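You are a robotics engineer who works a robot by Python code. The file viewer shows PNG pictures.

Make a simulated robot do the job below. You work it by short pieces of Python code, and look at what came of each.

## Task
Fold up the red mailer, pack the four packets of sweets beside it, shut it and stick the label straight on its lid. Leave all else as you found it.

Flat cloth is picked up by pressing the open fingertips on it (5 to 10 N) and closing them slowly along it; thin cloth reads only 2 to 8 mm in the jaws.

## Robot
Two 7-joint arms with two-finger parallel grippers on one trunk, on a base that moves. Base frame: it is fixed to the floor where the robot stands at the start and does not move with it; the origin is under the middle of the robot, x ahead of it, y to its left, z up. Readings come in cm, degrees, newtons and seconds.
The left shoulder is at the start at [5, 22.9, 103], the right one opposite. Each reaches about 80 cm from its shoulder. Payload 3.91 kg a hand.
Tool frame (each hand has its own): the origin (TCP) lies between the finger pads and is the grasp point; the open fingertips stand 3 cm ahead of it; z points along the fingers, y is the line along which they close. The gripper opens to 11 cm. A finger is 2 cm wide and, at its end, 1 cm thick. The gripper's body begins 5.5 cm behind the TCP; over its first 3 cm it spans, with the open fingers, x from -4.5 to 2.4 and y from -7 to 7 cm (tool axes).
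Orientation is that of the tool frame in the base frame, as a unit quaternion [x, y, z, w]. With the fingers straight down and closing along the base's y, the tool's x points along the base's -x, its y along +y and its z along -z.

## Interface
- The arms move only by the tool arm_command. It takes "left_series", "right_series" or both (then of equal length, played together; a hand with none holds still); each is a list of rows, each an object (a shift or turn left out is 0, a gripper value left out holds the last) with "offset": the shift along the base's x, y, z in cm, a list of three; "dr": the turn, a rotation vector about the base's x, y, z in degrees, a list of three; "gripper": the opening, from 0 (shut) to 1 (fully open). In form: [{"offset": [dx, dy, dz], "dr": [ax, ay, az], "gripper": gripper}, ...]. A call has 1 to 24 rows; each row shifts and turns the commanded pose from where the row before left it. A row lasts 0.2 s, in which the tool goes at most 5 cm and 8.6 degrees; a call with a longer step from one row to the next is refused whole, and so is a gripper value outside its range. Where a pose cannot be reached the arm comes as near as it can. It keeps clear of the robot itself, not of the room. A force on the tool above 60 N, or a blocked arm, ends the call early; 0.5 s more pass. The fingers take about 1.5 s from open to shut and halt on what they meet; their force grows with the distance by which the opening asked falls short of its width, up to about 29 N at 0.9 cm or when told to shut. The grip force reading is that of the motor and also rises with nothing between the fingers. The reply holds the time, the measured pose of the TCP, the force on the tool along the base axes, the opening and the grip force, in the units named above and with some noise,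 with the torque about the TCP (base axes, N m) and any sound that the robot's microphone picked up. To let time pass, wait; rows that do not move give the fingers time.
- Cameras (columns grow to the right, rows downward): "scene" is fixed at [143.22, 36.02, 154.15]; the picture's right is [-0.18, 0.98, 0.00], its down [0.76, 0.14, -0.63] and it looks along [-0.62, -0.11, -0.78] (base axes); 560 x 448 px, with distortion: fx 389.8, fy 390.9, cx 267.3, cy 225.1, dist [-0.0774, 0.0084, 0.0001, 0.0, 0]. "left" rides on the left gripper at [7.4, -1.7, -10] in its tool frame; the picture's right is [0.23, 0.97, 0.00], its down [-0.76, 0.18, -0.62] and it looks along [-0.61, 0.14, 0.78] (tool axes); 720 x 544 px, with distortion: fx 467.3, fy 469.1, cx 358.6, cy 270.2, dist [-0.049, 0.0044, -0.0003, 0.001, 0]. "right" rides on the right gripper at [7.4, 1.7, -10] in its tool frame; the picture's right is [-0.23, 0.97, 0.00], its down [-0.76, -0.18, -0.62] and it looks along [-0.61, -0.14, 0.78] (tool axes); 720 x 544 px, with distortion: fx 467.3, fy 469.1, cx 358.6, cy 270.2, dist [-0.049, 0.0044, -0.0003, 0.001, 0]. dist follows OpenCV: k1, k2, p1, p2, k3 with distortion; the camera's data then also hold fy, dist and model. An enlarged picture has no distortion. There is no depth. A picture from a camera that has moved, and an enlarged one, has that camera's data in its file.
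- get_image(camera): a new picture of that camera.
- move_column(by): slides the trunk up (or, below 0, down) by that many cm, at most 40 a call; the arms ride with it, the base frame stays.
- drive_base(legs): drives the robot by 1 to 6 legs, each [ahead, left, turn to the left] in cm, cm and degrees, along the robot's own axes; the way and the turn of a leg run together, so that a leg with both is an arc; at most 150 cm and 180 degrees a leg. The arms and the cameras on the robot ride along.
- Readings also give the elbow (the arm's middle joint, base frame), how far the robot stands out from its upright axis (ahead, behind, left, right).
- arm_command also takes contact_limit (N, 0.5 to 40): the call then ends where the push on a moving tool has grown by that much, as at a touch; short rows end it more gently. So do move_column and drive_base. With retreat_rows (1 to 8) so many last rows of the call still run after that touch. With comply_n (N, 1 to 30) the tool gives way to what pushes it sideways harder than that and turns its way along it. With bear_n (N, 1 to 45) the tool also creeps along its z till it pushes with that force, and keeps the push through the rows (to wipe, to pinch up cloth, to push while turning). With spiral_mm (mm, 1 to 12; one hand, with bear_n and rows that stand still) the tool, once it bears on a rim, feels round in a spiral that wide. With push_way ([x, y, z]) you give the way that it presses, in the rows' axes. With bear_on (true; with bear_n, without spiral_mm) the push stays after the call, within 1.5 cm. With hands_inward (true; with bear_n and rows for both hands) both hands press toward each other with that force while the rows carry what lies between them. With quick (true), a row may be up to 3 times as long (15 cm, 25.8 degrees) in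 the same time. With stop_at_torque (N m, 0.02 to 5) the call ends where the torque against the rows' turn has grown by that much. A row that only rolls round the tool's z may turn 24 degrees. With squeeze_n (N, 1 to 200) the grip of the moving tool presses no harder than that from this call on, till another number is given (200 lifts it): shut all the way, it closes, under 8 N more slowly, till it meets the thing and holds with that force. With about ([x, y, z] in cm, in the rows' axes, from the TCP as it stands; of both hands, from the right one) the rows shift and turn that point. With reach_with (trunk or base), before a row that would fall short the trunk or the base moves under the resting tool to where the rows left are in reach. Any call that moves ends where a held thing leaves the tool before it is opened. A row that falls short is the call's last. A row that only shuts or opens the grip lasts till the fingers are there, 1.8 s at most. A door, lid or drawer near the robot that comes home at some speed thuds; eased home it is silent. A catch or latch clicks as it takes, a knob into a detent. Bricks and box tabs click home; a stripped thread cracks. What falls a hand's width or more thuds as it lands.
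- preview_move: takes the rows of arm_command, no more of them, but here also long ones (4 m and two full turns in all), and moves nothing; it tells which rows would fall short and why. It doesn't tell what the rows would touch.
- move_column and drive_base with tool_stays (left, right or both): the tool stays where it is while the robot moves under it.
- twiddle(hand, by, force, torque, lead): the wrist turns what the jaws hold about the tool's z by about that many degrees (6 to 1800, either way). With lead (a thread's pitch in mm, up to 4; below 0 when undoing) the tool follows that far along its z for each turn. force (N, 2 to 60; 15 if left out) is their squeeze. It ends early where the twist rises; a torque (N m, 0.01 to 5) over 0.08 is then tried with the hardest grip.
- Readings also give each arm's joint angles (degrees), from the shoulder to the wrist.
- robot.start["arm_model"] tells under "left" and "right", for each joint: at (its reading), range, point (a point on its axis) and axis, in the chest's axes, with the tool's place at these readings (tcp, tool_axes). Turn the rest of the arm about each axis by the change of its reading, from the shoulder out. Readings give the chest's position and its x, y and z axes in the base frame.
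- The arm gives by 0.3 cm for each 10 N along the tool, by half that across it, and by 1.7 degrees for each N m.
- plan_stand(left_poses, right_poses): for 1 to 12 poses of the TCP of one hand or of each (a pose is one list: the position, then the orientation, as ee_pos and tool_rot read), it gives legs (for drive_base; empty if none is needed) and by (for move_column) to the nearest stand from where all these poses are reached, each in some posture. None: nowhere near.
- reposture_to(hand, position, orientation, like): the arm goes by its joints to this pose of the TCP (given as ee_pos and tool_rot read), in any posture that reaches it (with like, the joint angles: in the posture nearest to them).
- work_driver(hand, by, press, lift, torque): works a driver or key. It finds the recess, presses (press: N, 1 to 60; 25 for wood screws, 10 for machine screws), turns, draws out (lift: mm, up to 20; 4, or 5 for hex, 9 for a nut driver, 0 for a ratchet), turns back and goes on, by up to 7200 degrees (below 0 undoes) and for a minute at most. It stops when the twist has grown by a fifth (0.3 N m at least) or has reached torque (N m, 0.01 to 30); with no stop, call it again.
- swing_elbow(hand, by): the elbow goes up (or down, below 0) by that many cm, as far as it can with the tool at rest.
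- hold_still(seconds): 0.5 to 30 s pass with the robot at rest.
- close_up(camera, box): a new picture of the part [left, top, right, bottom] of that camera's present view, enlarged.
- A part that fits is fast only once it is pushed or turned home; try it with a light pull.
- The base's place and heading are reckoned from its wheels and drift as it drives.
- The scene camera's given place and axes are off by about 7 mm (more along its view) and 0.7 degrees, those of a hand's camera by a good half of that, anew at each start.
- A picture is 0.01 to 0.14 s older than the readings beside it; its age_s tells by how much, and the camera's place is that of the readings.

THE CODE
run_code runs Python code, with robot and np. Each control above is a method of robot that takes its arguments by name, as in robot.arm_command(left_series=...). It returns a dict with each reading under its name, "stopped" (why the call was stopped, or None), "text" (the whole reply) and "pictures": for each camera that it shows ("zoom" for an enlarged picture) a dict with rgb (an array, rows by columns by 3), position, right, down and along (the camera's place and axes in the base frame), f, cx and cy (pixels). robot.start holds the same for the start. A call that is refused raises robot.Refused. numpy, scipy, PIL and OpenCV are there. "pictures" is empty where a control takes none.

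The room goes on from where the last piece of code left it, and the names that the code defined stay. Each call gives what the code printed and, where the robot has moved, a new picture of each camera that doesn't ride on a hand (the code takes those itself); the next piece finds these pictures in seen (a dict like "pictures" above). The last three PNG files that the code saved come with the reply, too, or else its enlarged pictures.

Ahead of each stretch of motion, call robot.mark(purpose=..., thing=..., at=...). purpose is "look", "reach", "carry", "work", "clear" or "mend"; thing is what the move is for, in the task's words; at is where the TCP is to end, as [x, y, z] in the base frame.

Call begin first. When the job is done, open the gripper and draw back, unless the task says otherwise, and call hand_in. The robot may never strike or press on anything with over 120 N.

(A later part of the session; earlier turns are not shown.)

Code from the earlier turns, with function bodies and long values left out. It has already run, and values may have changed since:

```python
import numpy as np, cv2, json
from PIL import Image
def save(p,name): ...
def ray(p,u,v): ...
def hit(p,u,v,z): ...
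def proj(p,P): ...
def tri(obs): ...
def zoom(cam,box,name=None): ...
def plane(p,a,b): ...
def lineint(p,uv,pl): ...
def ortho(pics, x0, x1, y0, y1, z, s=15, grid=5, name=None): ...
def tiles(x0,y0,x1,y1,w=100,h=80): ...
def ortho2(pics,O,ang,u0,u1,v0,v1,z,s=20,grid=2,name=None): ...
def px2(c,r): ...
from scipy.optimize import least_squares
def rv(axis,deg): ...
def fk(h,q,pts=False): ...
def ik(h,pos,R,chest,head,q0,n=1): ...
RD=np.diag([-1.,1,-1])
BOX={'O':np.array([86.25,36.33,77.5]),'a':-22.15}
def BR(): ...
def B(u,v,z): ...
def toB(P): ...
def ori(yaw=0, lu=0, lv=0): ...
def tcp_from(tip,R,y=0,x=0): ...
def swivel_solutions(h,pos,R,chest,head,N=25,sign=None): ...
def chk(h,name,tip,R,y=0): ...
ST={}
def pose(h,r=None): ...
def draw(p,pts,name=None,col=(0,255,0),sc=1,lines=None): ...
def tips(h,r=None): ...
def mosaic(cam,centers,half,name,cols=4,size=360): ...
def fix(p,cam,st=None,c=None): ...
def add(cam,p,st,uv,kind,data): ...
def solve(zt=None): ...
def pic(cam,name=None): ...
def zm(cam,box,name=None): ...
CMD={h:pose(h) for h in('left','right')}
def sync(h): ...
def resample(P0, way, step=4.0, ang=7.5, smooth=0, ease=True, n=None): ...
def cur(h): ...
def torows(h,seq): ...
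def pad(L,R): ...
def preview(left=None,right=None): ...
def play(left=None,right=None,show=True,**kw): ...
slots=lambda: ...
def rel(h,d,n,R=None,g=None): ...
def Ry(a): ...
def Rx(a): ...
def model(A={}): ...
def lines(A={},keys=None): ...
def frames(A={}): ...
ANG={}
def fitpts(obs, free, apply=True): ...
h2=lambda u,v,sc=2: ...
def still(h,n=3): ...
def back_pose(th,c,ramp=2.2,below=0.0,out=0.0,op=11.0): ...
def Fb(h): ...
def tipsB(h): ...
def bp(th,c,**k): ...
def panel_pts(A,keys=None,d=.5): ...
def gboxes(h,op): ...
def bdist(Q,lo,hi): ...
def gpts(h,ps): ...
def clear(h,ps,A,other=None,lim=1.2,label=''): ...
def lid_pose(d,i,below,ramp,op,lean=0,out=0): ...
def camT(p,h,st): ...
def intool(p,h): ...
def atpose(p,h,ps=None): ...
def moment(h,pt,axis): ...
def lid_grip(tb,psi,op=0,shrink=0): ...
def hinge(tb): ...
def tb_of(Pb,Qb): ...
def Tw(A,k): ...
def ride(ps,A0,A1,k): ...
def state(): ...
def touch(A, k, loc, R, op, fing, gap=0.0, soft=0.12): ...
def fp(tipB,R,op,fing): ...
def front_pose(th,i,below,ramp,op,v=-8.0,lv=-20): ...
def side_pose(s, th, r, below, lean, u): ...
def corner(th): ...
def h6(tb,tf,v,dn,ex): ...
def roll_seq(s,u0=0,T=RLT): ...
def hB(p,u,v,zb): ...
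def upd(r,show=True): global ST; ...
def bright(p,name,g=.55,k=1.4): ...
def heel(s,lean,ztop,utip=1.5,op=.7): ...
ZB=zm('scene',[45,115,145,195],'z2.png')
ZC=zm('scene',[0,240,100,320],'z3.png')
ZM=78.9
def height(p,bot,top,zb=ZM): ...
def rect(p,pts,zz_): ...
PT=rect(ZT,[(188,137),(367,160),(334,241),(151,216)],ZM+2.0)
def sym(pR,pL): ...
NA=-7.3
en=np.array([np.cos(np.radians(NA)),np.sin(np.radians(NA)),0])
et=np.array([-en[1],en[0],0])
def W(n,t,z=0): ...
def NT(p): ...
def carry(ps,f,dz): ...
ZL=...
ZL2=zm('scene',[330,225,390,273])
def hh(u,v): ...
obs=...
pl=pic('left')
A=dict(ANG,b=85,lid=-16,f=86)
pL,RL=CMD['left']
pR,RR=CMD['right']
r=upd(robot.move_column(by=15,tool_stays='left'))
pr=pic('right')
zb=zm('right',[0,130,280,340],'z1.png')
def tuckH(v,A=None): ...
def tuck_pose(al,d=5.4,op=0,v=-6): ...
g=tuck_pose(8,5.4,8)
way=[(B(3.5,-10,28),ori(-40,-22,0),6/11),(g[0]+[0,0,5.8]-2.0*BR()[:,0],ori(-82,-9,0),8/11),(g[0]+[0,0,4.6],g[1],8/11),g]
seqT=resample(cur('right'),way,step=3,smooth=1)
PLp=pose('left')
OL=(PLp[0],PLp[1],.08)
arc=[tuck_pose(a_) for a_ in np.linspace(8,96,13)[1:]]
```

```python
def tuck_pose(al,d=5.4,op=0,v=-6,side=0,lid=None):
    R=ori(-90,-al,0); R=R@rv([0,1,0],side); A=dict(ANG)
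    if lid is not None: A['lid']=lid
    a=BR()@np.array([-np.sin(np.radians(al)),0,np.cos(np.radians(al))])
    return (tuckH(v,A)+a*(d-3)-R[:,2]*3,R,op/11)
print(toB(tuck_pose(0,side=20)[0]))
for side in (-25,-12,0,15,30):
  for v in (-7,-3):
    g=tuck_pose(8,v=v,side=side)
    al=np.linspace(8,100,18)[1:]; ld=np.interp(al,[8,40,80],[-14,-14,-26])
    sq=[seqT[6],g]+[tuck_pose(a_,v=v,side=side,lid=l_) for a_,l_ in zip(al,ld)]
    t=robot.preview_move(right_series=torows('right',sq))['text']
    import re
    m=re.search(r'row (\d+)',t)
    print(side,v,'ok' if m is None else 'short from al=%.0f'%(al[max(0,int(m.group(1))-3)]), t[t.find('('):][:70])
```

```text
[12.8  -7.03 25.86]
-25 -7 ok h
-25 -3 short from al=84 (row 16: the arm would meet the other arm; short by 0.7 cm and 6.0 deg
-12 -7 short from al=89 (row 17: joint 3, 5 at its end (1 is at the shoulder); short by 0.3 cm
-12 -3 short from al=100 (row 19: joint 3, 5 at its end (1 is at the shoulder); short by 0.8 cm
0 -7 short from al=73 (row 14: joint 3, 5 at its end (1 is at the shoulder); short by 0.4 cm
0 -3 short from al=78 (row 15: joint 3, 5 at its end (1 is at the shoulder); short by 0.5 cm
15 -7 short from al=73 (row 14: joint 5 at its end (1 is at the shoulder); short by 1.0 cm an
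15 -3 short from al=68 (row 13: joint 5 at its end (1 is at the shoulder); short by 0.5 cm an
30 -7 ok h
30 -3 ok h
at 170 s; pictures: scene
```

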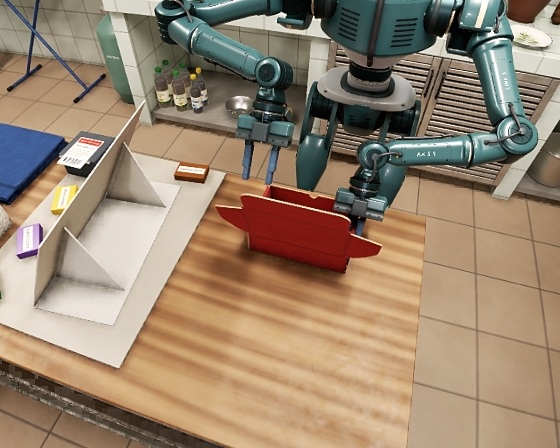

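```python
kw=dict(v=-5,side=-8)
g=tuck_pose(8,op=8,**kw)
way=[(B(3.5,-9.5,28),ori(-40,-22,4),6/11),(g[0]+[0,0,5.8]-2.0*BR()[:,0],ori(-82,-9,8),8/11),(g[0]+[0,0,4.6],g[1],8/11),g]
seqT=resample(cur('right'),way,step=3,smooth=1)
al=np.linspace(8,82,11)[1:]; ld=np.interp(al,[8,40,82],[-14,-14,-26])
arc=[tuck_pose(a_,lid=l_,**kw) for a_,l_ in zip(al,ld)]
for p_ in seqT[-5:]: clear('right',p_,ANG,OL,lim=1.0,label=str(toB(p_[0]).round(1)))
clear('right',arc[-1],dict(ANG,t=113,lid=-26),OL,lim=1.5)
t=preview(None,seqT[1::2]+[g]+arc)['text']
if 'every row' in t:
    robot.mark(purpose='reach',thing='tuck flap of the red mailer',at=[float(x) for x in g[0]])
    r=play(None,seqT)
    pr=pic('right'); draw(pr,None,'r.png',lines=lines(ANG,['f','b','lid','t','dR']))
```

```text
[ 9.3 -5.2 31.2] zmin 27.4 
[10.6 -4.7 31.2] zmin 27.4 
[11.7 -4.6 29.9] zmin 26.2 
[12.  -4.6 27.8] zmin 24.0 
[12.  -4.6 26. ] zmin 22.2 
 zmin 13.7 f+/t 0.06; f-/t -0.07; F+/t 0.06; F-/t -0.06
preview: every row is in reach
t 173.0 stopped None
left pos [85.14, 45.65, 83.09] box [ 0.5  11.06  4.79] F [0.6, 1.6, 6.1] T [0.08, 0.1, 0.0] open 0.86 29.5 q [58.6, 24.2, -87.4, 98.2, 26.4, -76.8, 80.9]
right pos [94.73, 28.89, 104.18] box [12.14 -4.34 25.88] F [-0.6, 0.1, 1.2] T [0.0, 0.0, -0.02] open 8.03 0.2 q [91.6, 9.6, -82.1, 52.7, -104.7, 96.9, -47.8]
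  err right [ 0.09  0.24 -0.08] [ 0.4  0.1 -0.1]
at 173 s; pictures: scene, r.png
```

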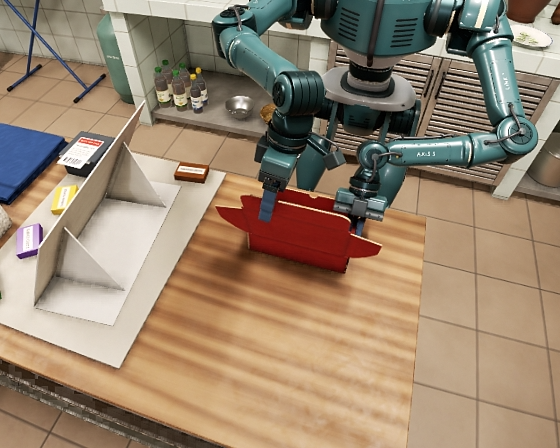

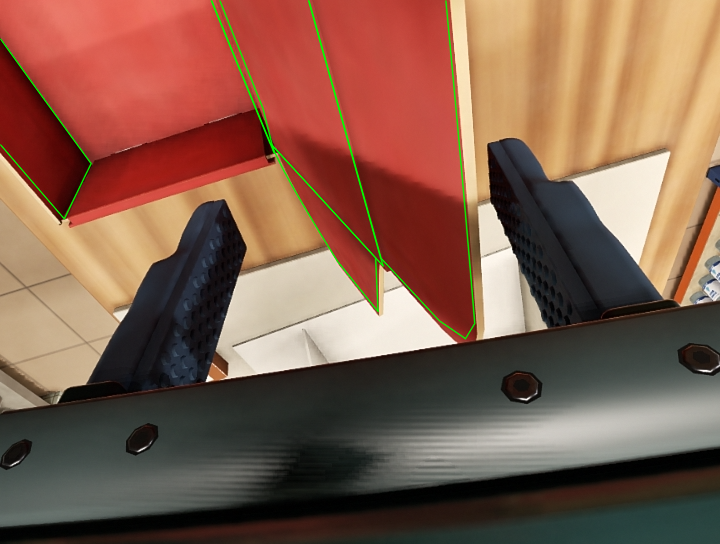

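```python
robot.mark(purpose='work',thing='tuck flap of the red mailer',at=[float(x) for x in arc[-1][0]])
r=play(None,[(g[0],g[1],0.)]+arc)
print(r['right_elbow'])
pr=pic('right'); draw(pr,None,'r.png',lines=lines(dict(ANG,t=113,lid=-26),['f','b','lid','t','dR']))
ZL=zm('scene',[200,150,400,310]); draw(ZL,None,'z1.png',lines=lines(dict(ANG,t=113,lid=-26),['lid','t','dL','dR','b']),sc=1.5)
```

```text
t 176.8 stopped None
left pos [85.18, 45.65, 83.09] box [ 0.54 11.06  4.79] F [2.4, 2.2, 5.4] T [0.0, 0.0, 0.09] open 0.87 28.9 q [58.5, 24.2, -87.4, 98.1, 26.2, -76.7, 81.1]
right pos [92.99, 28.95, 98.63] box [10.41 -4.51 20.33] F [1.3, -1.0, 6.0] T [-0.1, -0.07, 0.15] open 0.22 29.2 q [106.7, 4.5, -146.3, 98.8, -164.1, 80.4, 53.8]
  err right [0.21 0.08 0.23] [ 0.3 -0.6  0.7]
[66.66, 17.68, 125.25]
at 177 s; pictures: scene, r.png, z1.png
```

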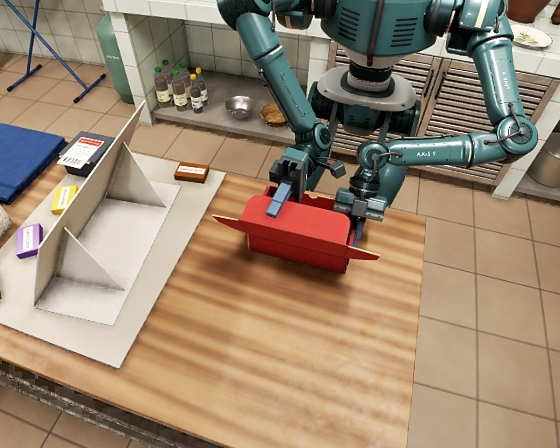

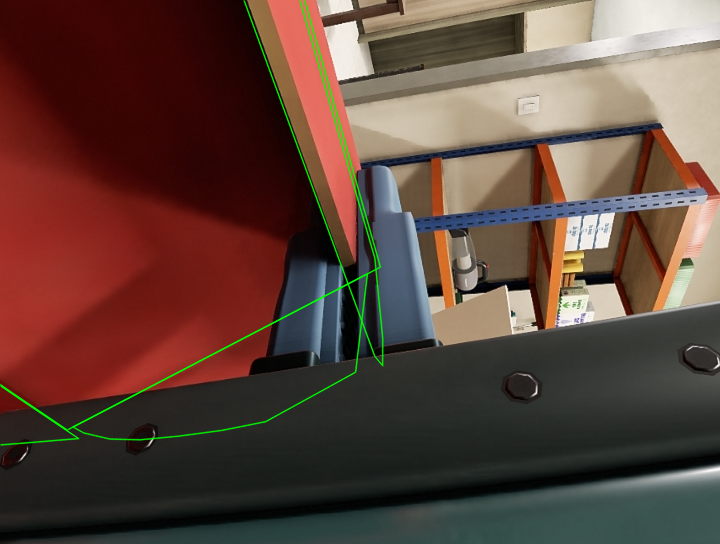

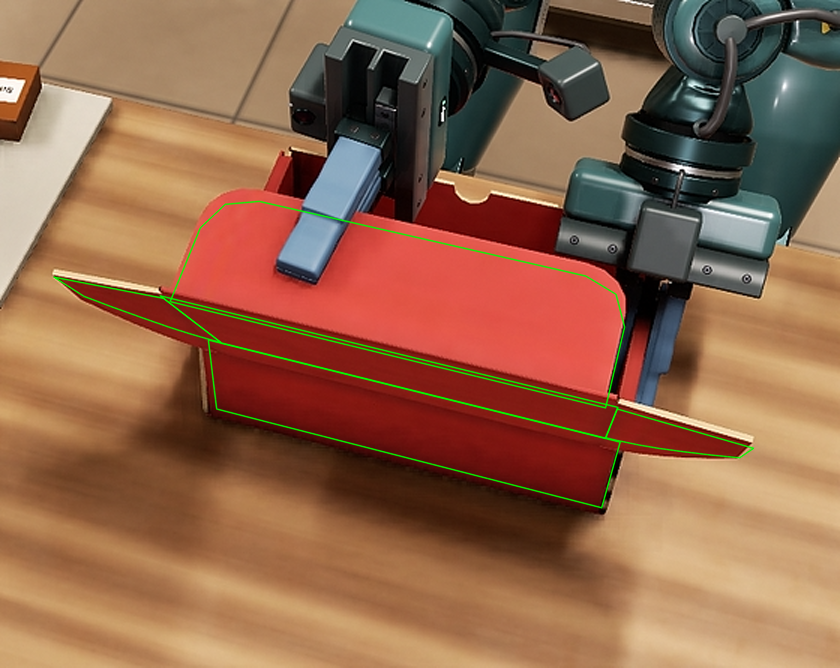

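```python
zb=zm('right',[440,250,560,340],'z1.png')
print('board far top',tri([(pr,505,287),(ZC,226,45)]))
back=[tuck_pose(a_,lid=l_,**kw) for a_,l_ in [(77,-23),(70,-19),(62,-13),(54,-8),(48,-5)]]
e=back[-1]; zax=e[1][:,2]
relT=[(e[0],e[1],3/11),(e[0]-zax*2.0,e[1],4.5/11),(e[0]-zax*5,ori(-90,-42,8),6/11)]
# Tamarind: closing along x, hand top leaning to +y, away from the stand
def grasp_pose(c,az,tilt,ztip,op):
    # az: azimuth (deg, world) of the tool's x (camera side); tilt>0: hand top leans to the camera side
    R=rv([0,0,1],az-180)@RD@rv([0,1,0],-tilt)
    s_,c_=abs(np.sin(np.radians(tilt))),np.cos(np.radians(tilt))
    tip=np.array([c[0],c[1],ztip+s_]); 
    return (tip-R[:,2]*3+R[:,2]*np.array([1,1,0])*0.8,R,op/11)
gT=grasp_pose((67.73,1.35),89.8,14,ZM+.35,7.4)
print(gT[0],gT[1][:,2],gT[1][:,0])
pre=(gT[0]-gT[1][:,2]*6,gT[1],gT[2])
wayR=[(B(1,-11,28.5),ori(-88,-25,8),7/11),(W(69,17,97),gT[1],7.4/11),pre]
sR=back+relT+resample(relT[-1],wayR,step=4.2,smooth=1)
A=dict(ANG,t=57,lid=-10)
for p_ in sR[7:13]: clear('right',p_,A,OL,lim=1.5,label=str(toB(p_[0]).round(1)))
print(len(sR)); preview(None,sR[:22]+[pre,gT]);
```

```text
board far top (array([114.08,  -5.93, 105.12]), [0.07613450239980803, 0.07613450239981065])
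[67.73  1.88 82.4 ] [-0.   -0.24 -0.97] [ 0.    0.97 -0.24]
[ 2.9 -3.9 28.1] zmin 23.1 
[ 2.5 -5.7 28.2] zmin 23.2 
[ 1.8 -8.1 28.4] zmin 23.4 
[  0.8 -11.   28. ] zmin 23.3 
[ -0.7 -13.9  26.8] zmin 22.3 
[ -2.5 -16.9  25.1] zmin 20.8 
20
preview: every row is in reach
at 177 s; pictures: scene, z1.png
```

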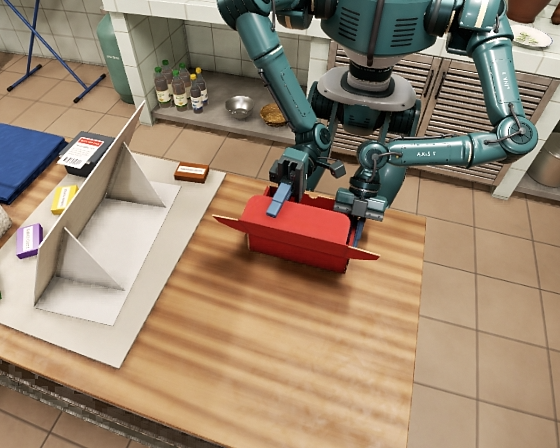

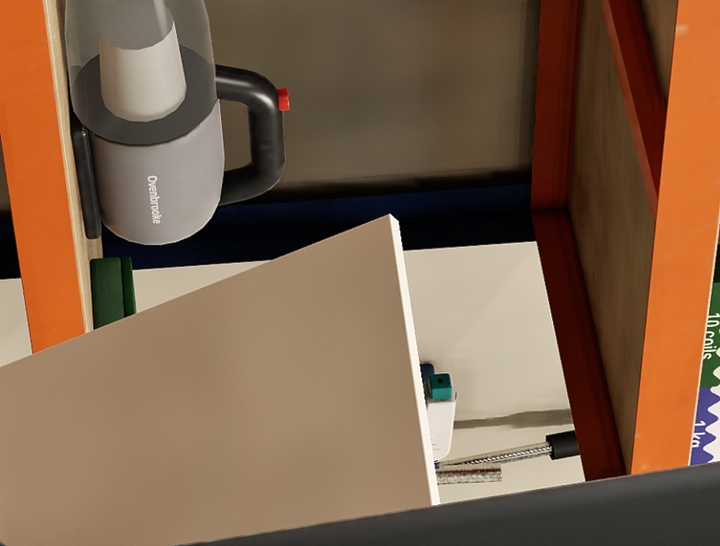

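```python
pL,RL=CMD['left']
parkL=(W(68,76,104),ori(-35,-15,8),5/11)
l0=[(pL,RL,0.)]*6+[(pL,RL,3/11),(pL+[0,0,1.5],RL,3.5/11)]
sL=l0+resample(l0[-1],[(pL+[0,0,8]-1.0*en,ori(0,-32,0),4/11),(pL+[0,0,14]-4*en+6*et,ori(-12,-26,3),4.5/11),parkL],step=3.3,smooth=1)
print(len(sL),len(sR))
for p_ in sL[7:]: clear('left',p_,A,None,lim=1.0,label=str(toB(p_[0]).round(1)))
t=preview(sL,sR)['text']
if 'every row' in t:
    robot.mark(purpose='clear',thing='tuck flap of the red mailer',at=[float(x) for x in sR[7][0]])
    r=play(sL[:8],sR[:8],show=False)
    robot.mark(purpose='reach',thing='tamarind packet of sweets',at=[float(x) for x in gT[0]])
    r=play(sL[8:],sR[8:])
    print(r['right_elbow'])
    pr=pic('right'); draw(pr,None,'r.png',lines=[np.vstack([PT,PT[:1]])])
    ZL=zm('scene',[200,150,400,310]); draw(ZL,None,'z1.png',lines=lines(A,['lid','t','dL','dR','b','sL','f']),sc=1.5)
```

```text
19 20
[ 0.5 11.1  6.3] zmin 3.2 
[ 0.2 11.1  8.3] zmin 5.2 
[-0.3 11.3 11. ] zmin 7.9 
[-1.1 12.4 13.7] zmin 10.6 
[-2.1 14.3 16. ] zmin 12.8 
[-3.2 16.5 18. ] zmin 14.8 
[-4.4 19.  19.7] zmin 16.4 
[-5.7 21.6 21. ] zmin 17.8 
[-7.  24.3 22.4] zmin 19.1 
[-8.2 27.  23.7] zmin 20.4 
[-9.4 29.3 24.9] zmin 21.6 
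[-10.2  31.   25.7] zmin 22.4 
preview: every row is in reach
t 183.5 stopped None
left pos [76.89, 66.77, 103.58] box [-10.37  30.96  25.28] F [0.1, 0.3, -0.2] T [0.02, 0.0, 0.02] open 4.98 0.0 q [75.0, 71.4, -65.8, 129.5, 84.1, -86.0, 23.1]
right pos [67.54, 3.34, 88.19] box [-11.57 -33.15   9.89] F [-0.7, 0.2, 0.6] T [-0.05, 0.0, 0.01] open 7.42 0.1 q [99.5, 71.6, -124.0, 114.9, -109.4, 74.6, -49.0]
  err left [-0.22 -0.   -0.42] [ 0.1 -0.   0.1]
  err right [-0.2  -0.02 -0.03] [ 0.4 -0.  -0.3]
[44.6, -6.92, 119.56]
at 184 s; pictures: scene, r.png, z1.png
```

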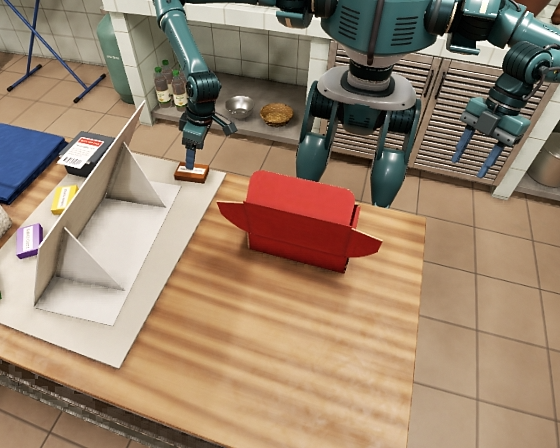

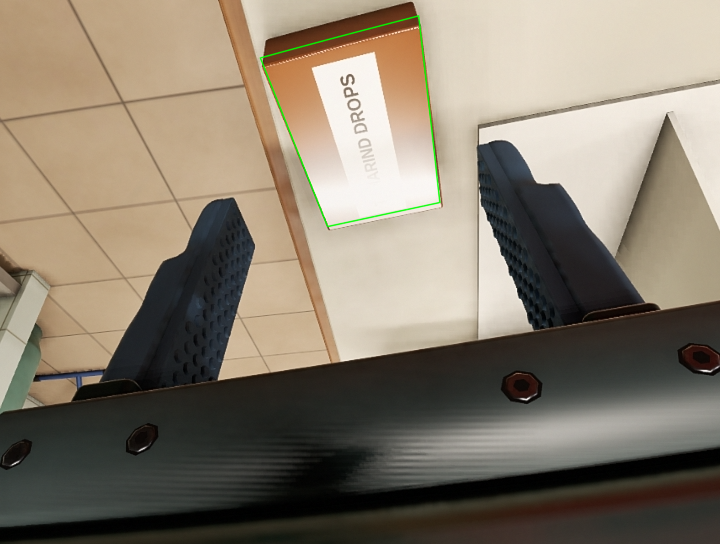

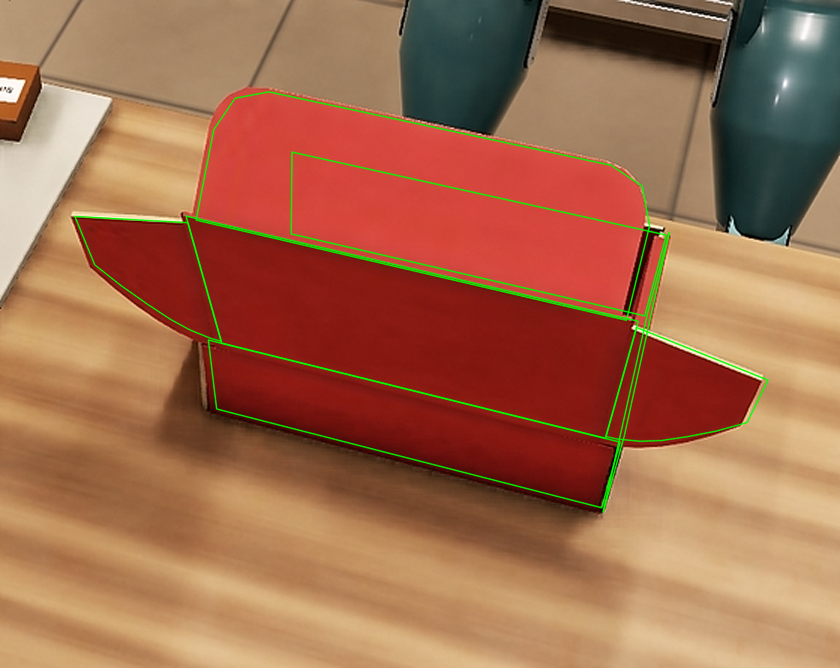

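```python
ANG.update(t=57,lid=-10,f=86)
gT=grasp_pose((67.75,1.25),89.8,14,ZM+.35,7.4)
robot.mark(purpose='reach',thing='tamarind packet of sweets',at=[float(x) for x in gT[0]])
sq=resample(cur('right'),[gT],step=3)
r=play(None,sq+[(gT[0],gT[1],0.)],squeeze_n=14)
def moved(ps,c0,az0,c1,az1):
    D=rv([0,0,1],az1-az0); return (np.array(c1)+D@(ps[0]-np.array(c0)),D@ps[1],0.)
pT=moved(gT,(67.75,1.25,ZM),89.8,B(-.6,4.7,0.05),90+BOX['a'])
up=lambda ps,dz,d=(0,0,0):(ps[0]+[0,0,dz]+np.array(d),ps[1],ps[2])
g0=(gT[0],gT[1],0.)
way=[up(g0,4),up(g0,9,3*et),up(pT,10,-22*et-1.5*en),up(pT,9.6,-4*et-.5*en),up(pT,6),up(pT,1.0)]
sq=resample(g0,way,step=4.3,smooth=1)
for p_ in sq[5:]: clear('right',(p_[0],p_[1],.49),ANG,None,lim=1.3,label=str(toB(p_[0]).round(1)))
clear('right',(pT[0],pT[1],.62),ANG,None,lim=1.3,label=str(toB(pT[0]).round(1)))
preview(None,sq+[pT]);
```

```text
t 185.8 stopped None
left pos [76.89, 66.78, 103.6] box [-10.38  30.97  25.3 ] F [0.0, -0.2, -0.8] T [0.02, -0.02, -0.02] open 4.98 0.0 q [75.4, 71.3, -65.6, 129.4, 84.6, -86.4, 23.1]
right pos [67.81, 1.86, 82.47] box [-11.12 -34.58   4.17] F [0.8, 0.3, 0.9] T [0.04, -0.02, 0.0] open 5.45 12.8 q [91.0, 68.9, -124.6, 108.2, -113.4, 66.4, -48.8]
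  err right [0.05 0.08 0.07] [ 0.4 -0.  -0.3]
[ -4.1 -19.9  13.5] zmin 10.3 
[ -2.5 -16.1  13.5] zmin 10.3 
[ -1.8 -11.9  13.4] zmin 10.3 
[-1.6 -7.6 13.3] zmin 10.2 
[-1.4 -3.4 13.3] zmin 10.1 
[-1.1  0.7 12.5] zmin 9.4 
[-0.8  3.6 10.2] zmin 7.1 
[-0.6  5.   7.1] zmin 4.0 
[-0.6  5.2  4.6] zmin 1.4 
[-0.6  5.2  3.6] zmin 0.4 f+/base 0.40; f-/base 0.42
preview: every row is in reach
at 186 s; pictures: scene
```

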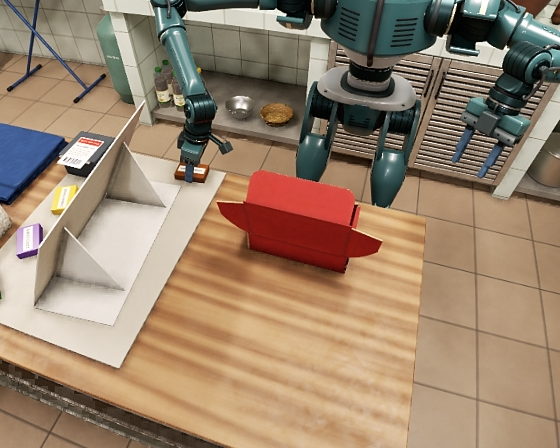

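```python
robot.mark(purpose='carry',thing='tamarind packet of sweets',at=[float(x) for x in pT[0]])
r=play(None,[(a,b,None) for a,b,c in sq])
print('F',r['right_force'],r['right_elbow'])
r=play(None,[(pT[0]+[0,0,dz],pT[1],None) for dz in (.5,.1,-.3)],contact_limit=3)
pr=pic('right'); draw(pr,None,'r.png',lines=lines(ANG,['base','f','b','iR']))
```

```text
t 189.6 stopped None
left pos [76.89, 66.78, 103.6] box [-10.38  30.97  25.3 ] F [-1.5, 0.1, 0.2] T [0.01, 0.01, -0.02] open 4.98 0.0 q [75.6, 71.3, -65.4, 129.3, 84.8, -86.6, 23.1]
right pos [83.28, 40.34, 83.06] box [-0.67  5.56  4.76] F [0.6, 0.2, -0.6] T [-0.03, 0.02, -0.01] open 5.46 12.9 q [80.9, -1.8, -109.4, 62.3, -95.0, 81.6, -22.9]
  err right [-0.07  0.32  0.21] [ 0.1  0.1 -0.2]
F [0.6, 0.2, -0.6] [67.49, 22.05, 112.69]
NEW 191.0 {'stopped in row 3 (right hand)': "the force on the tool changed by as much as was asked; the commanded pose now lies on the row's line, as far along as the tool got"}
t 191.0 stopped stopped in row 3 (right hand): the force on the tool changed by as much as was asked; the commanded pose now lies on the row's line, as far along as the tool got
left pos [76.88, 66.78, 103.6] box [-10.39  30.97  25.3 ] F [0.1, 0.7, -1.0] T [0.02, 0.02, -0.03] open 4.98 0.0 q [75.5, 71.3, -65.4, 129.3, 84.8, -86.6, 23.1]
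right pos [83.28, 40.1, 81.9] box [-0.64  5.32  3.6 ] F [-1.1, 0.3, 0.4] T [0.06, -0.02, 0.0] open 5.46 13.1 q [79.6, -2.1, -110.0, 61.1, -95.7, 80.5, -23.2]
["stopped in row 3 (right hand): the force on the tool changed by as much as was asked; the commanded pose now lies on the row's line, as far along as the tool got"]
at 191 s; pictures: scene, r.png
```

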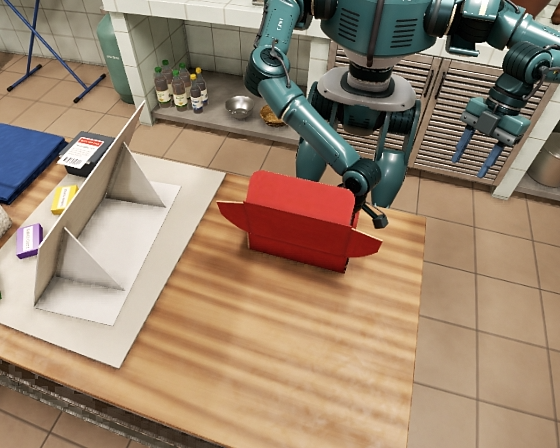

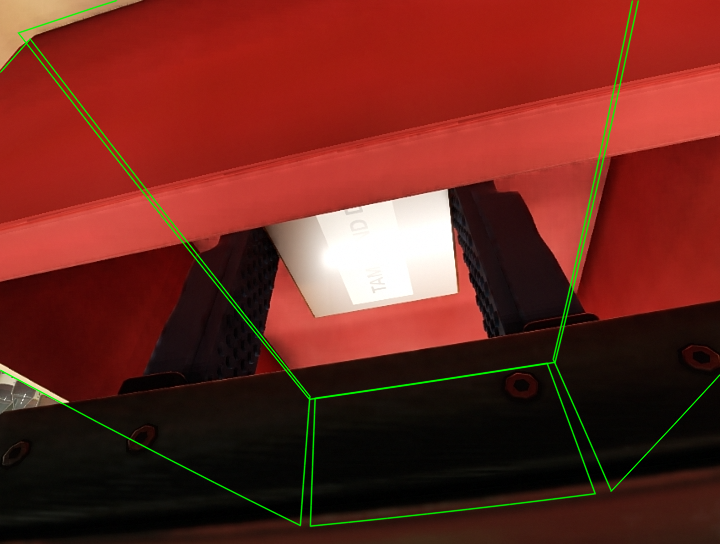

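```python
sync('right'); p0,R0_=CMD['right']
Rv=lambda az,tilt=0: rv([0,0,1],az-180)@RD@rv([0,1,0],-tilt)
s0=[(p0,R0_,6.8/11)]
way=[(p0+[0,0,4],R0_,6.9/11),(p0+[0,0,10]-2*et-1*en,Rv(80,10),7/11),(W(71,32,95.5),Rv(58,6),7.2/11),(W(61,10,98),Rv(22,3),7.4/11),(W(55,-5,99),Rv(-5.6,0),7.4/11)]
sq=s0+resample(s0[0],way,step=4.4,smooth=1)
for p_ in sq[:11]: clear('right',p_,ANG,None,lim=1.3,label=str(toB(p_[0]).round(1)))
print(len(sq)); t=preview(None,sq)['text']
if 'every row' in t:
    robot.mark(purpose='clear',thing='tamarind packet of sweets',at=[float(x) for x in sq[4][0]])
    r=play(None,sq[:5],show=False); pr=pic('right','r0.png')
    robot.mark(purpose='reach',thing='durian packet of sweets',at=[83.6,-29.2,82.3])
    r=play(None,sq[5:]); print(r['right_elbow'],r['stands out'],r['robot x, y, heading'])
    pr=pic('right','r.png')
```

```text
[-0.6  5.3  3.6] zmin 0.4 f+/base 0.45; f-/base 0.46
[-0.7  5.1  6.2] zmin 3.1 
[-1.1  4.4  9.8] zmin 6.6 
[-1.9  2.4 12.9] zmin 9.8 
[-3.1 -1.  14.5] zmin 11.4 
[-4.4 -4.9 15.4] zmin 12.3 
[-5.8 -8.9 16.3] zmin 13.2 
[ -7.2 -12.9  17.1] zmin 14.0 
[ -8.8 -16.8  17.6] zmin 14.5 
[-10.6 -20.7  18.1] zmin 15.0 
[-12.4 -24.5  18.5] zmin 15.4 
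18
preview: every row is in reach
t 196.1 stopped None
left pos [76.89, 66.79, 103.6] box [-10.38  30.98  25.3 ] F [-0.1, -0.5, -1.0] T [-0.03, -0.02, -0.03] open 4.98 0.1 q [75.4, 71.3, -65.5, 129.4, 84.7, -86.5, 23.1]
right pos [53.85, -11.94, 98.88] box [-23.21 -50.05  20.58] F [-0.3, -0.4, 0.2] T [-0.04, -0.03, -0.01] open 7.47 0.1 q [102.9, 109.9, -99.1, 107.9, -93.0, 94.4, -3.6]
  err right [-0.07 -0.   -0.12] [ 0.2  0.1 -0. ]
[24.74, -5.69, 115.66] [42.5, 29.5, 58.3, 61.3] [34.92, 46.62, -7.3]
at 196 s; pictures: scene, r0.png, r.png
```

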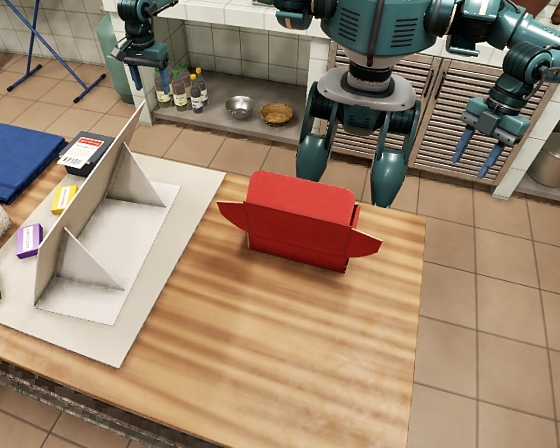

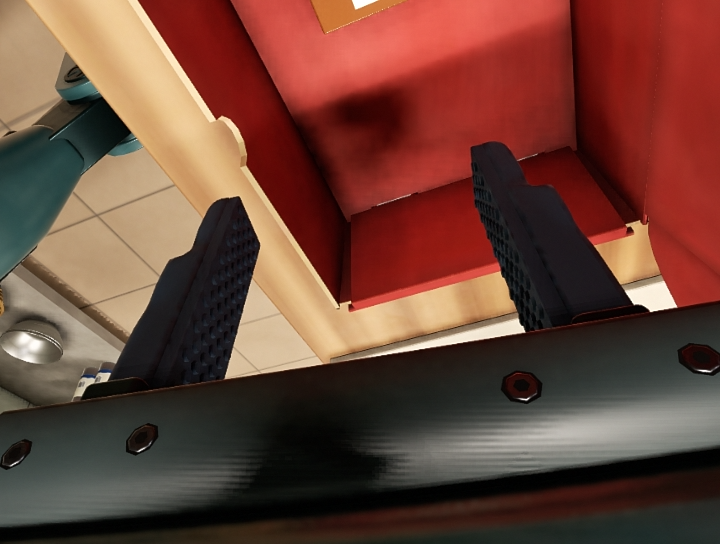

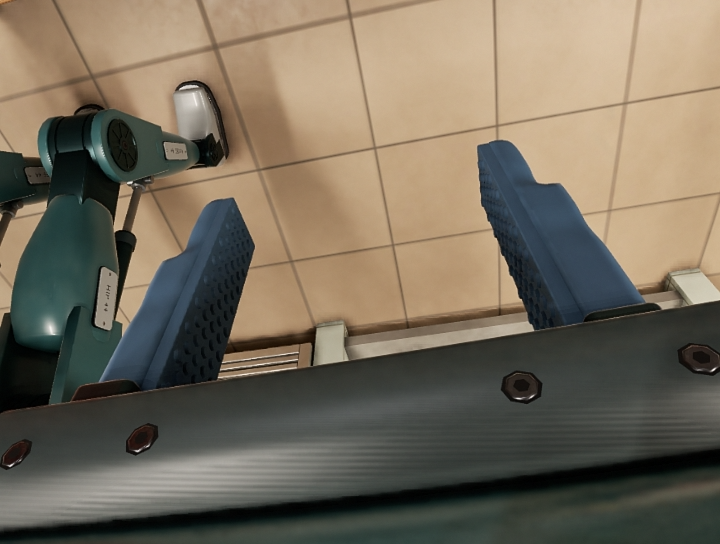

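```python
for zt in (84,86,88,90,92): print(zt,hit(ZB,80,218,zt).round(1),hit(ZB,110,275,zt).round(1),hit(ZB,72,264,zt).round(1),hit(ZB,204,297,zt).round(1))
C=np.array(ST['chest position']); 
for name,uv,lat in (('knee axis',(120,143),-19.5),('knee front',(38,140),-12),('toe',(190,82),-14)):
    o,w=ray(pr,*uv); s=(lat-(o-C)@et)/(w@et); X=o+s*w; print(name,((X-C)@en).round(1),X[2].round(1))
```

```text
84 [ 70.8 -36.8  84. ] [ 74.6 -33.   84. ] [ 74.2 -35.3  84. ] [ 75.3 -27.5  84. ]
86 [ 72.9 -34.7  86. ] [ 76.6 -31.   86. ] [ 76.2 -33.3  86. ] [ 77.3 -25.6  86. ]
88 [ 74.9 -32.6  88. ] [ 78.6 -29.   88. ] [ 78.2 -31.2  88. ] [ 79.2 -23.8  88. ]
90 [ 77.  -30.5  90. ] [ 80.5 -27.   90. ] [ 80.1 -29.2  90. ] [ 81.2 -22.   90. ]
92 [ 79.1 -28.4  92. ] [ 82.5 -25.   92. ] [ 82.1 -27.1  92. ] [ 83.1 -20.1  92. ]
knee axis 14.2 47.9
knee front 18.4 52.6
toe 9.8 2.4
at 196 s; pictures: none, as the robot has not moved
```

```python
def leg_to(n,t,head):
    x,y,h=ST['robot x, y, heading']; P=W(n,t); th=np.radians(head+NA-h)
    d=(rv([0,0,1],-h)@(P-[x,y,0]))[:2]
    V=np.array([[np.sin(th),-(1-np.cos(th))],[1-np.cos(th),np.sin(th)]])/th if abs(th)>1e-3 else np.eye(2)
    a=np.linalg.solve(V,d); return [float(a[0]),float(a[1]),float(np.degrees(th))]
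lg=leg_to(32.2,18.6,25); print(lg)
robot.mark(purpose='reach',thing='durian packet of sweets',at=[83.6,-29.2,82.3])
r=upd(robot.drive_base(legs=[lg])); sync('left'); sync('right')
x,y,h=r['robot x, y, heading']; print(NT(np.array([x,y,0])),h-NA,NT(pose('right')[0]),r['right_elbow'],r['chest position'])
pr=pic('right','r.png'); S=pic('scene')
draw(S,np.vstack([tips('right'),tips('left')]) if True else None,'s.png',sc=2);
```

```text
[-3.567297029679127, -32.329341592754055, 25.0]
t 199.8 stopped None
left pos [63.47, 50.86, 103.58] box [-21.66  13.47  25.28] F [-0.6, -0.1, -0.4] T [0.0, 0.01, 0.0] open 4.98 0.0 q [75.4, 71.3, -65.5, 129.4, 84.7, -86.5, 23.1]
right pos [75.94, -30.02, 98.8] box [  1.   -65.17  20.5 ] F [0.6, 0.5, -0.3] T [-0.08, -0.02, 0.0] open 7.47 0.1 q [102.9, 109.8, -99.1, 108.0, -93.0, 94.4, -3.6]
[31.82 19.04  0.  ] 24.8 [ 79.14 -20.13  98.8 ] [46.64, -36.36, 115.69] [34.01, 14.77, 117.99]
at 200 s; pictures: scene, r.png, s.png
```

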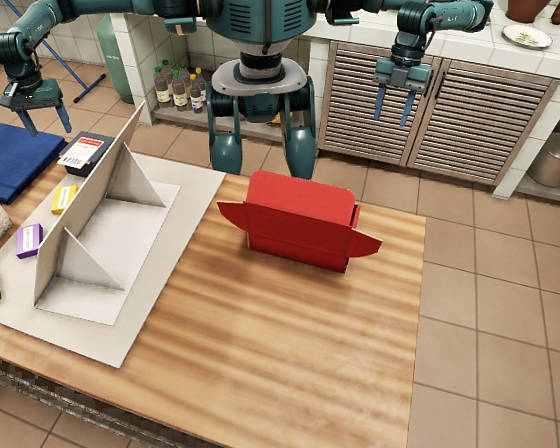

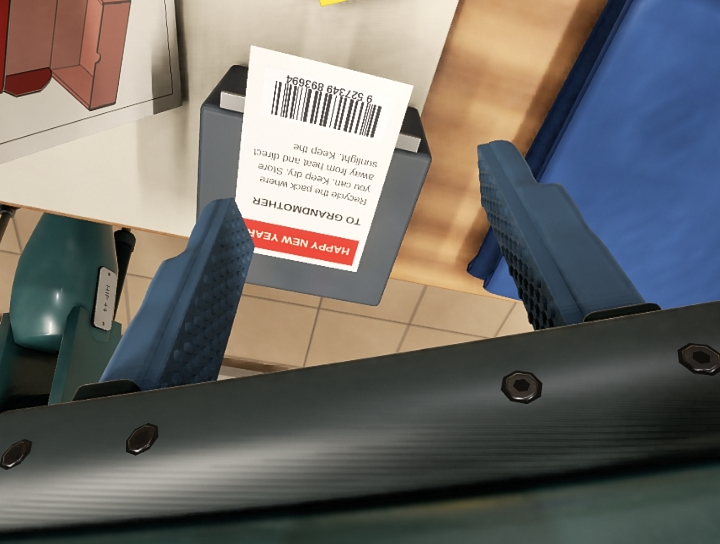

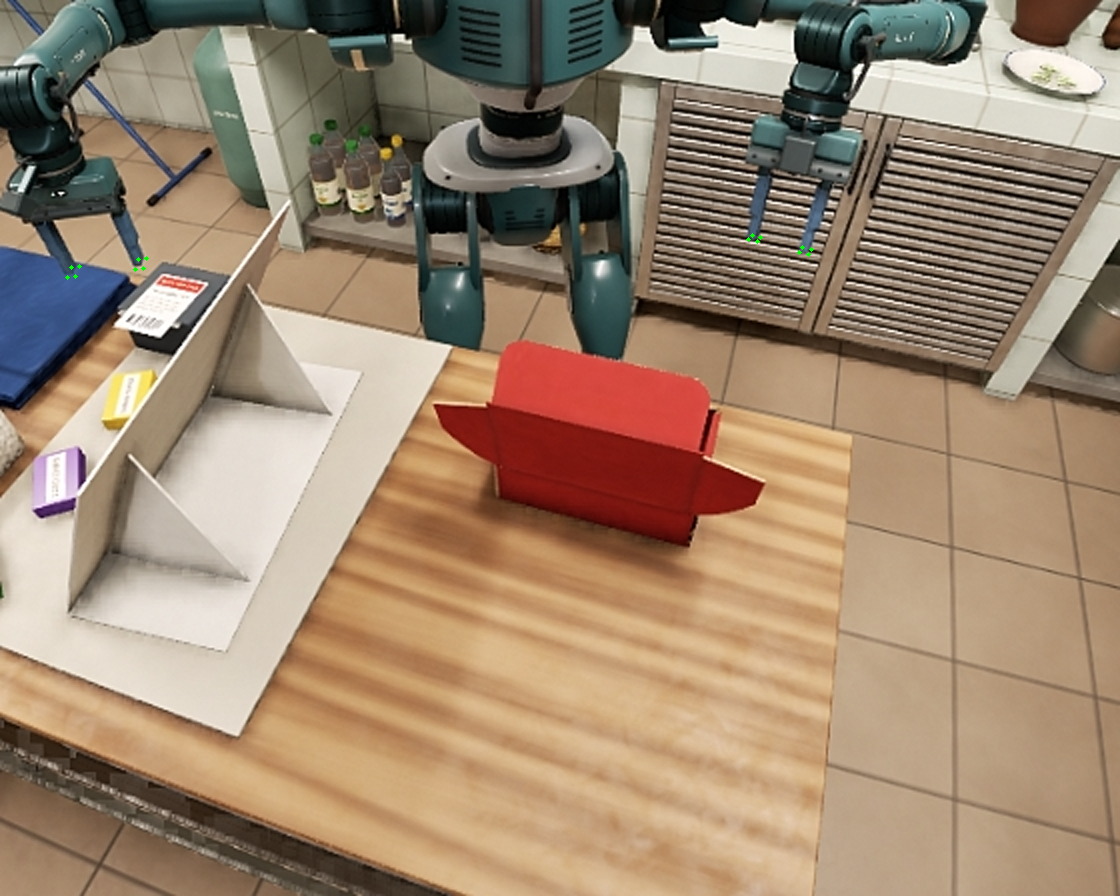

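```python
PL1=pr; ZLab=zm('right',[180,20,460,320]); save(ZLab,'z1.png'); print(ZLab['rgb'].shape)
ZF1=zm('scene',[15,100,85,156]); ZF2=zm('scene',[355,80,425,136])
a=draw(ZF1,tips('right')); b=draw(ZF2,tips('left')); Image.fromarray(np.hstack([a,b])).save('z2.png')
print(tips('right').round(2))
ZLs=zm('scene',[50,125,120,181],'z3.png')
```

```text
(546, 720, 3)
[[ 75.63 -26.16  95.81]
 [ 73.75 -26.82  95.81]
 [ 73.42 -25.88  95.82]
 [ 75.3  -25.22  95.81]
 [ 78.11 -33.21  95.79]
 [ 76.22 -33.87  95.79]
 [ 76.55 -34.82  95.79]
 [ 78.44 -34.15  95.78]]
at 200 s; pictures: z1.png, z2.png, z3.png
```

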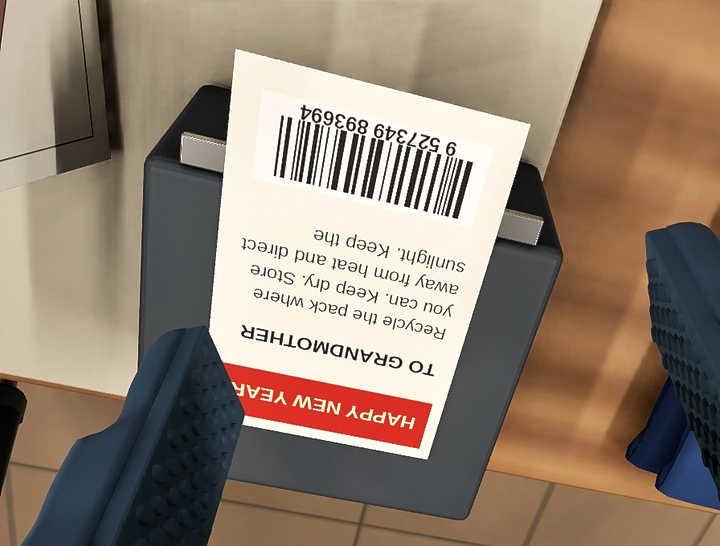

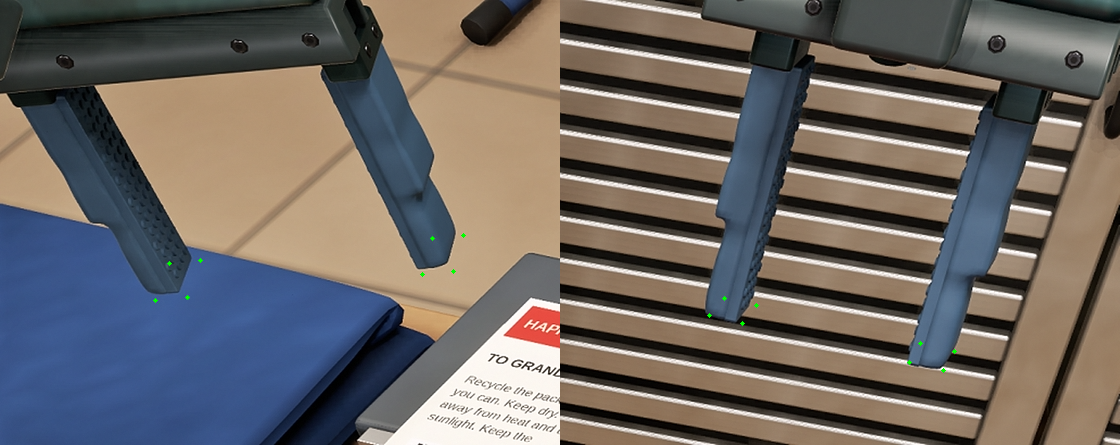

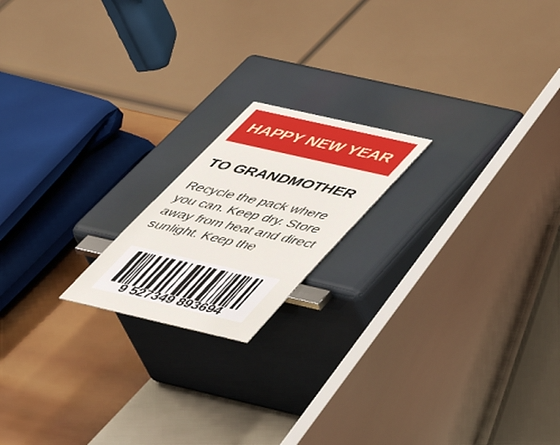

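```python
# drift: true = odometry + DRIFT (at the right hand)
T=tips('right'); obs_=[(T[0],(417,268)),(T[4],(179,292)),(T[5],(191,255))]
f=lambda d: np.concatenate([proj(ZF1,(P+[d[0],d[1],0])[None])[0]-uv for P,uv in obs_])
s=least_squares(f,[0,0]); DRIFT=np.r_[s.x,0]; print('drift',DRIFT.round(2),s.fun.round(1))
Zt=dict(ZLab); Zt['position']=ZLab['position']+DRIFT
LA=[tri([(ZLs,*a),(Zt,*b)]) for a,b in [((59,298),(531,124)),((247,343),(236,49)),((253,101),(428,459))]]
for q in LA: print(q)
zl=np.mean([q[0][2] for q in LA]); LAB=rect(ZLs,[(59,298),(247,343),(433,139),(253,101)],zl)
print('bar',tri([(ZLs,322,307),(Zt,181,134)]),tri([(ZLs,76,246),(Zt,544,217)]))
print('plate',tri([(ZLs,252,55),(Zt,468,519)]))
print('foot',hit(ZLs,152,380,ZM),hit(Zt,541,168,ZM),hit(Zt,203,85,ZM))
```

```text
drift [-0.23 -0.41  0.  ] [-2.9  0.8  0.7 -0.5  2.2 -0.1]
(array([ 76.38, -33.19,  86.06]), [0.024599253502851956, 0.024599253502870018])
(array([ 77.38, -25.55,  86.07]), [0.005377165829763645, 0.005377165829791373])
(array([ 65.  , -31.74,  86.2 ]), [0.024522475277357594, 0.024522475277359426])
[[ 76.41 -33.12  86.11]
 [ 77.42 -25.52  86.11]
 [ 65.86 -24.19  86.11]
 [ 64.93 -31.82  86.11]]
 sides [ 7.67 11.64  7.69 11.56] ang [ 82.5 173.5 -96.9  -6.4] centre [ 71.15 -28.67  86.11]
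bar (array([ 75.07, -24.  ,  85.94]), [0.0011619985224162693, 0.0011619985224275472]) (array([ 73.89, -33.97,  86.16]), [0.09334056609116814, 0.0933405660911861])
plate (array([ 61.93, -33.57,  85.77]), [0.005491561465895291, 0.005491561465900462])
foot [ 72.96 -34.64  78.9 ] [ 72.86 -34.91  78.9 ] [ 74.34 -23.06  78.9 ]
at 200 s; pictures: none, as the robot has not moved
```

```python
BF=[np.array([71.9,-19.4,78.9]),np.array([113.72,-20.93,78.9])]; BT=[np.array([72.4,-4.45,105.15]),np.array([114.1,-5.93,105.15])]
BP=np.array([(BF[0]*(1-a)+BF[1]*a)*(1-b)+(BT[0]*(1-a)+BT[1]*a)*b for a in np.linspace(0,1,43) for b in np.linspace(0,1,31)])
def board_clear(h,ps,held=True):
    G=dict(gboxes(h,ps[2]*11 if ps[2] else 5.5)); 
    if held: G['pk']=([-5,-4.4,0],[5.5,4.4,4.5])
    Q=(BP-DRIFT-ps[0])@ps[1]; d={n:bdist(Q,np.array(lo),np.array(hi)).min() for n,(lo,hi) in G.items()}; k=min(d,key=d.get); return k,round(d[k],1)
def arm_clear(r=None,h='right'):
    r=r or ST; C=np.array(r['chest position']); Ax=np.array(r['chest axes']); S_=C+5*Ax[0]+(22.9 if h=='left' else -22.9)*Ax[1]
    E=np.array(r[h+'_elbow']); P,Q=pose(h,r); Wr=P-19*Q[:,2]
    pts=np.vstack([np.linspace(S_,E,16),np.linspace(E,Wr,16)])
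    return 'elbow',NT(E).round(1),'arm axis to stand %.1f'%np.linalg.norm(pts[:,None]-(BP-DRIFT)[None],axis=2).min()
cD=np.array([83.57,-29.15,ZM])-DRIFT
gD=grasp_pose(cD,19.4,0,ZM+.35,7.4); gD=(gD[0]+0.4*gD[1][:,0],gD[1],gD[2])
pre=up(gD,6.5)
sq=resample(cur('right'),[(gD[0]+[-1.5,0,13],gD[1],gD[2]),pre],step=4,smooth=1)
print([board_clear('right',p_,False) for p_ in sq+[gD]])
t=preview(None,sq+[gD])['text']
if 'every row' in t:
    robot.mark(purpose='reach',thing='durian packet of sweets',at=[float(x) for x in gD[0]])
    r=play(None,sq); print(arm_clear())
    PD=np.array([[80.46,-33.13,80.9],[78.71,-27.98,80.9],[86.67,-25.18,80.9],[88.42,-30.33,80.9],[80.46,-33.13,80.9]])
    pr=pic('right'); draw(pr,None,'r.png',lines=[PD-DRIFT]); PL2=pr
```

```text
[('f-', np.float64(12.8)), ('f-', np.float64(11.5)), ('f-', np.float64(9.8)), ('f-', np.float64(8.4)), ('f-', np.float64(7.3)), ('f-', np.float64(4.5))]
preview: every row is in reach
t 201.2 stopped None
left pos [63.46, 50.86, 103.58] box [-21.67  13.47  25.28] F [0.7, 1.2, -0.2] T [0.0, 0.02, 0.01] open 4.98 0.1 q [75.5, 71.3, -65.5, 129.4, 84.7, -86.5, 23.1]
right pos [84.29, -28.77, 88.85] box [  9.13 -62.86  10.55] F [-0.5, -0.7, -0.1] T [-0.03, 0.0, 0.0] open 7.47 0.0 q [92.2, 90.7, -110.7, 89.1, -89.5, 71.8, -3.7]
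  err right [ 0.13 -0.14  0.1 ] [0.  0.4 0.1]
('elbow', array([ 60.6, -27.1, 117.4]), 'arm axis to stand 22.5')
at 201 s; pictures: scene, r.png
```

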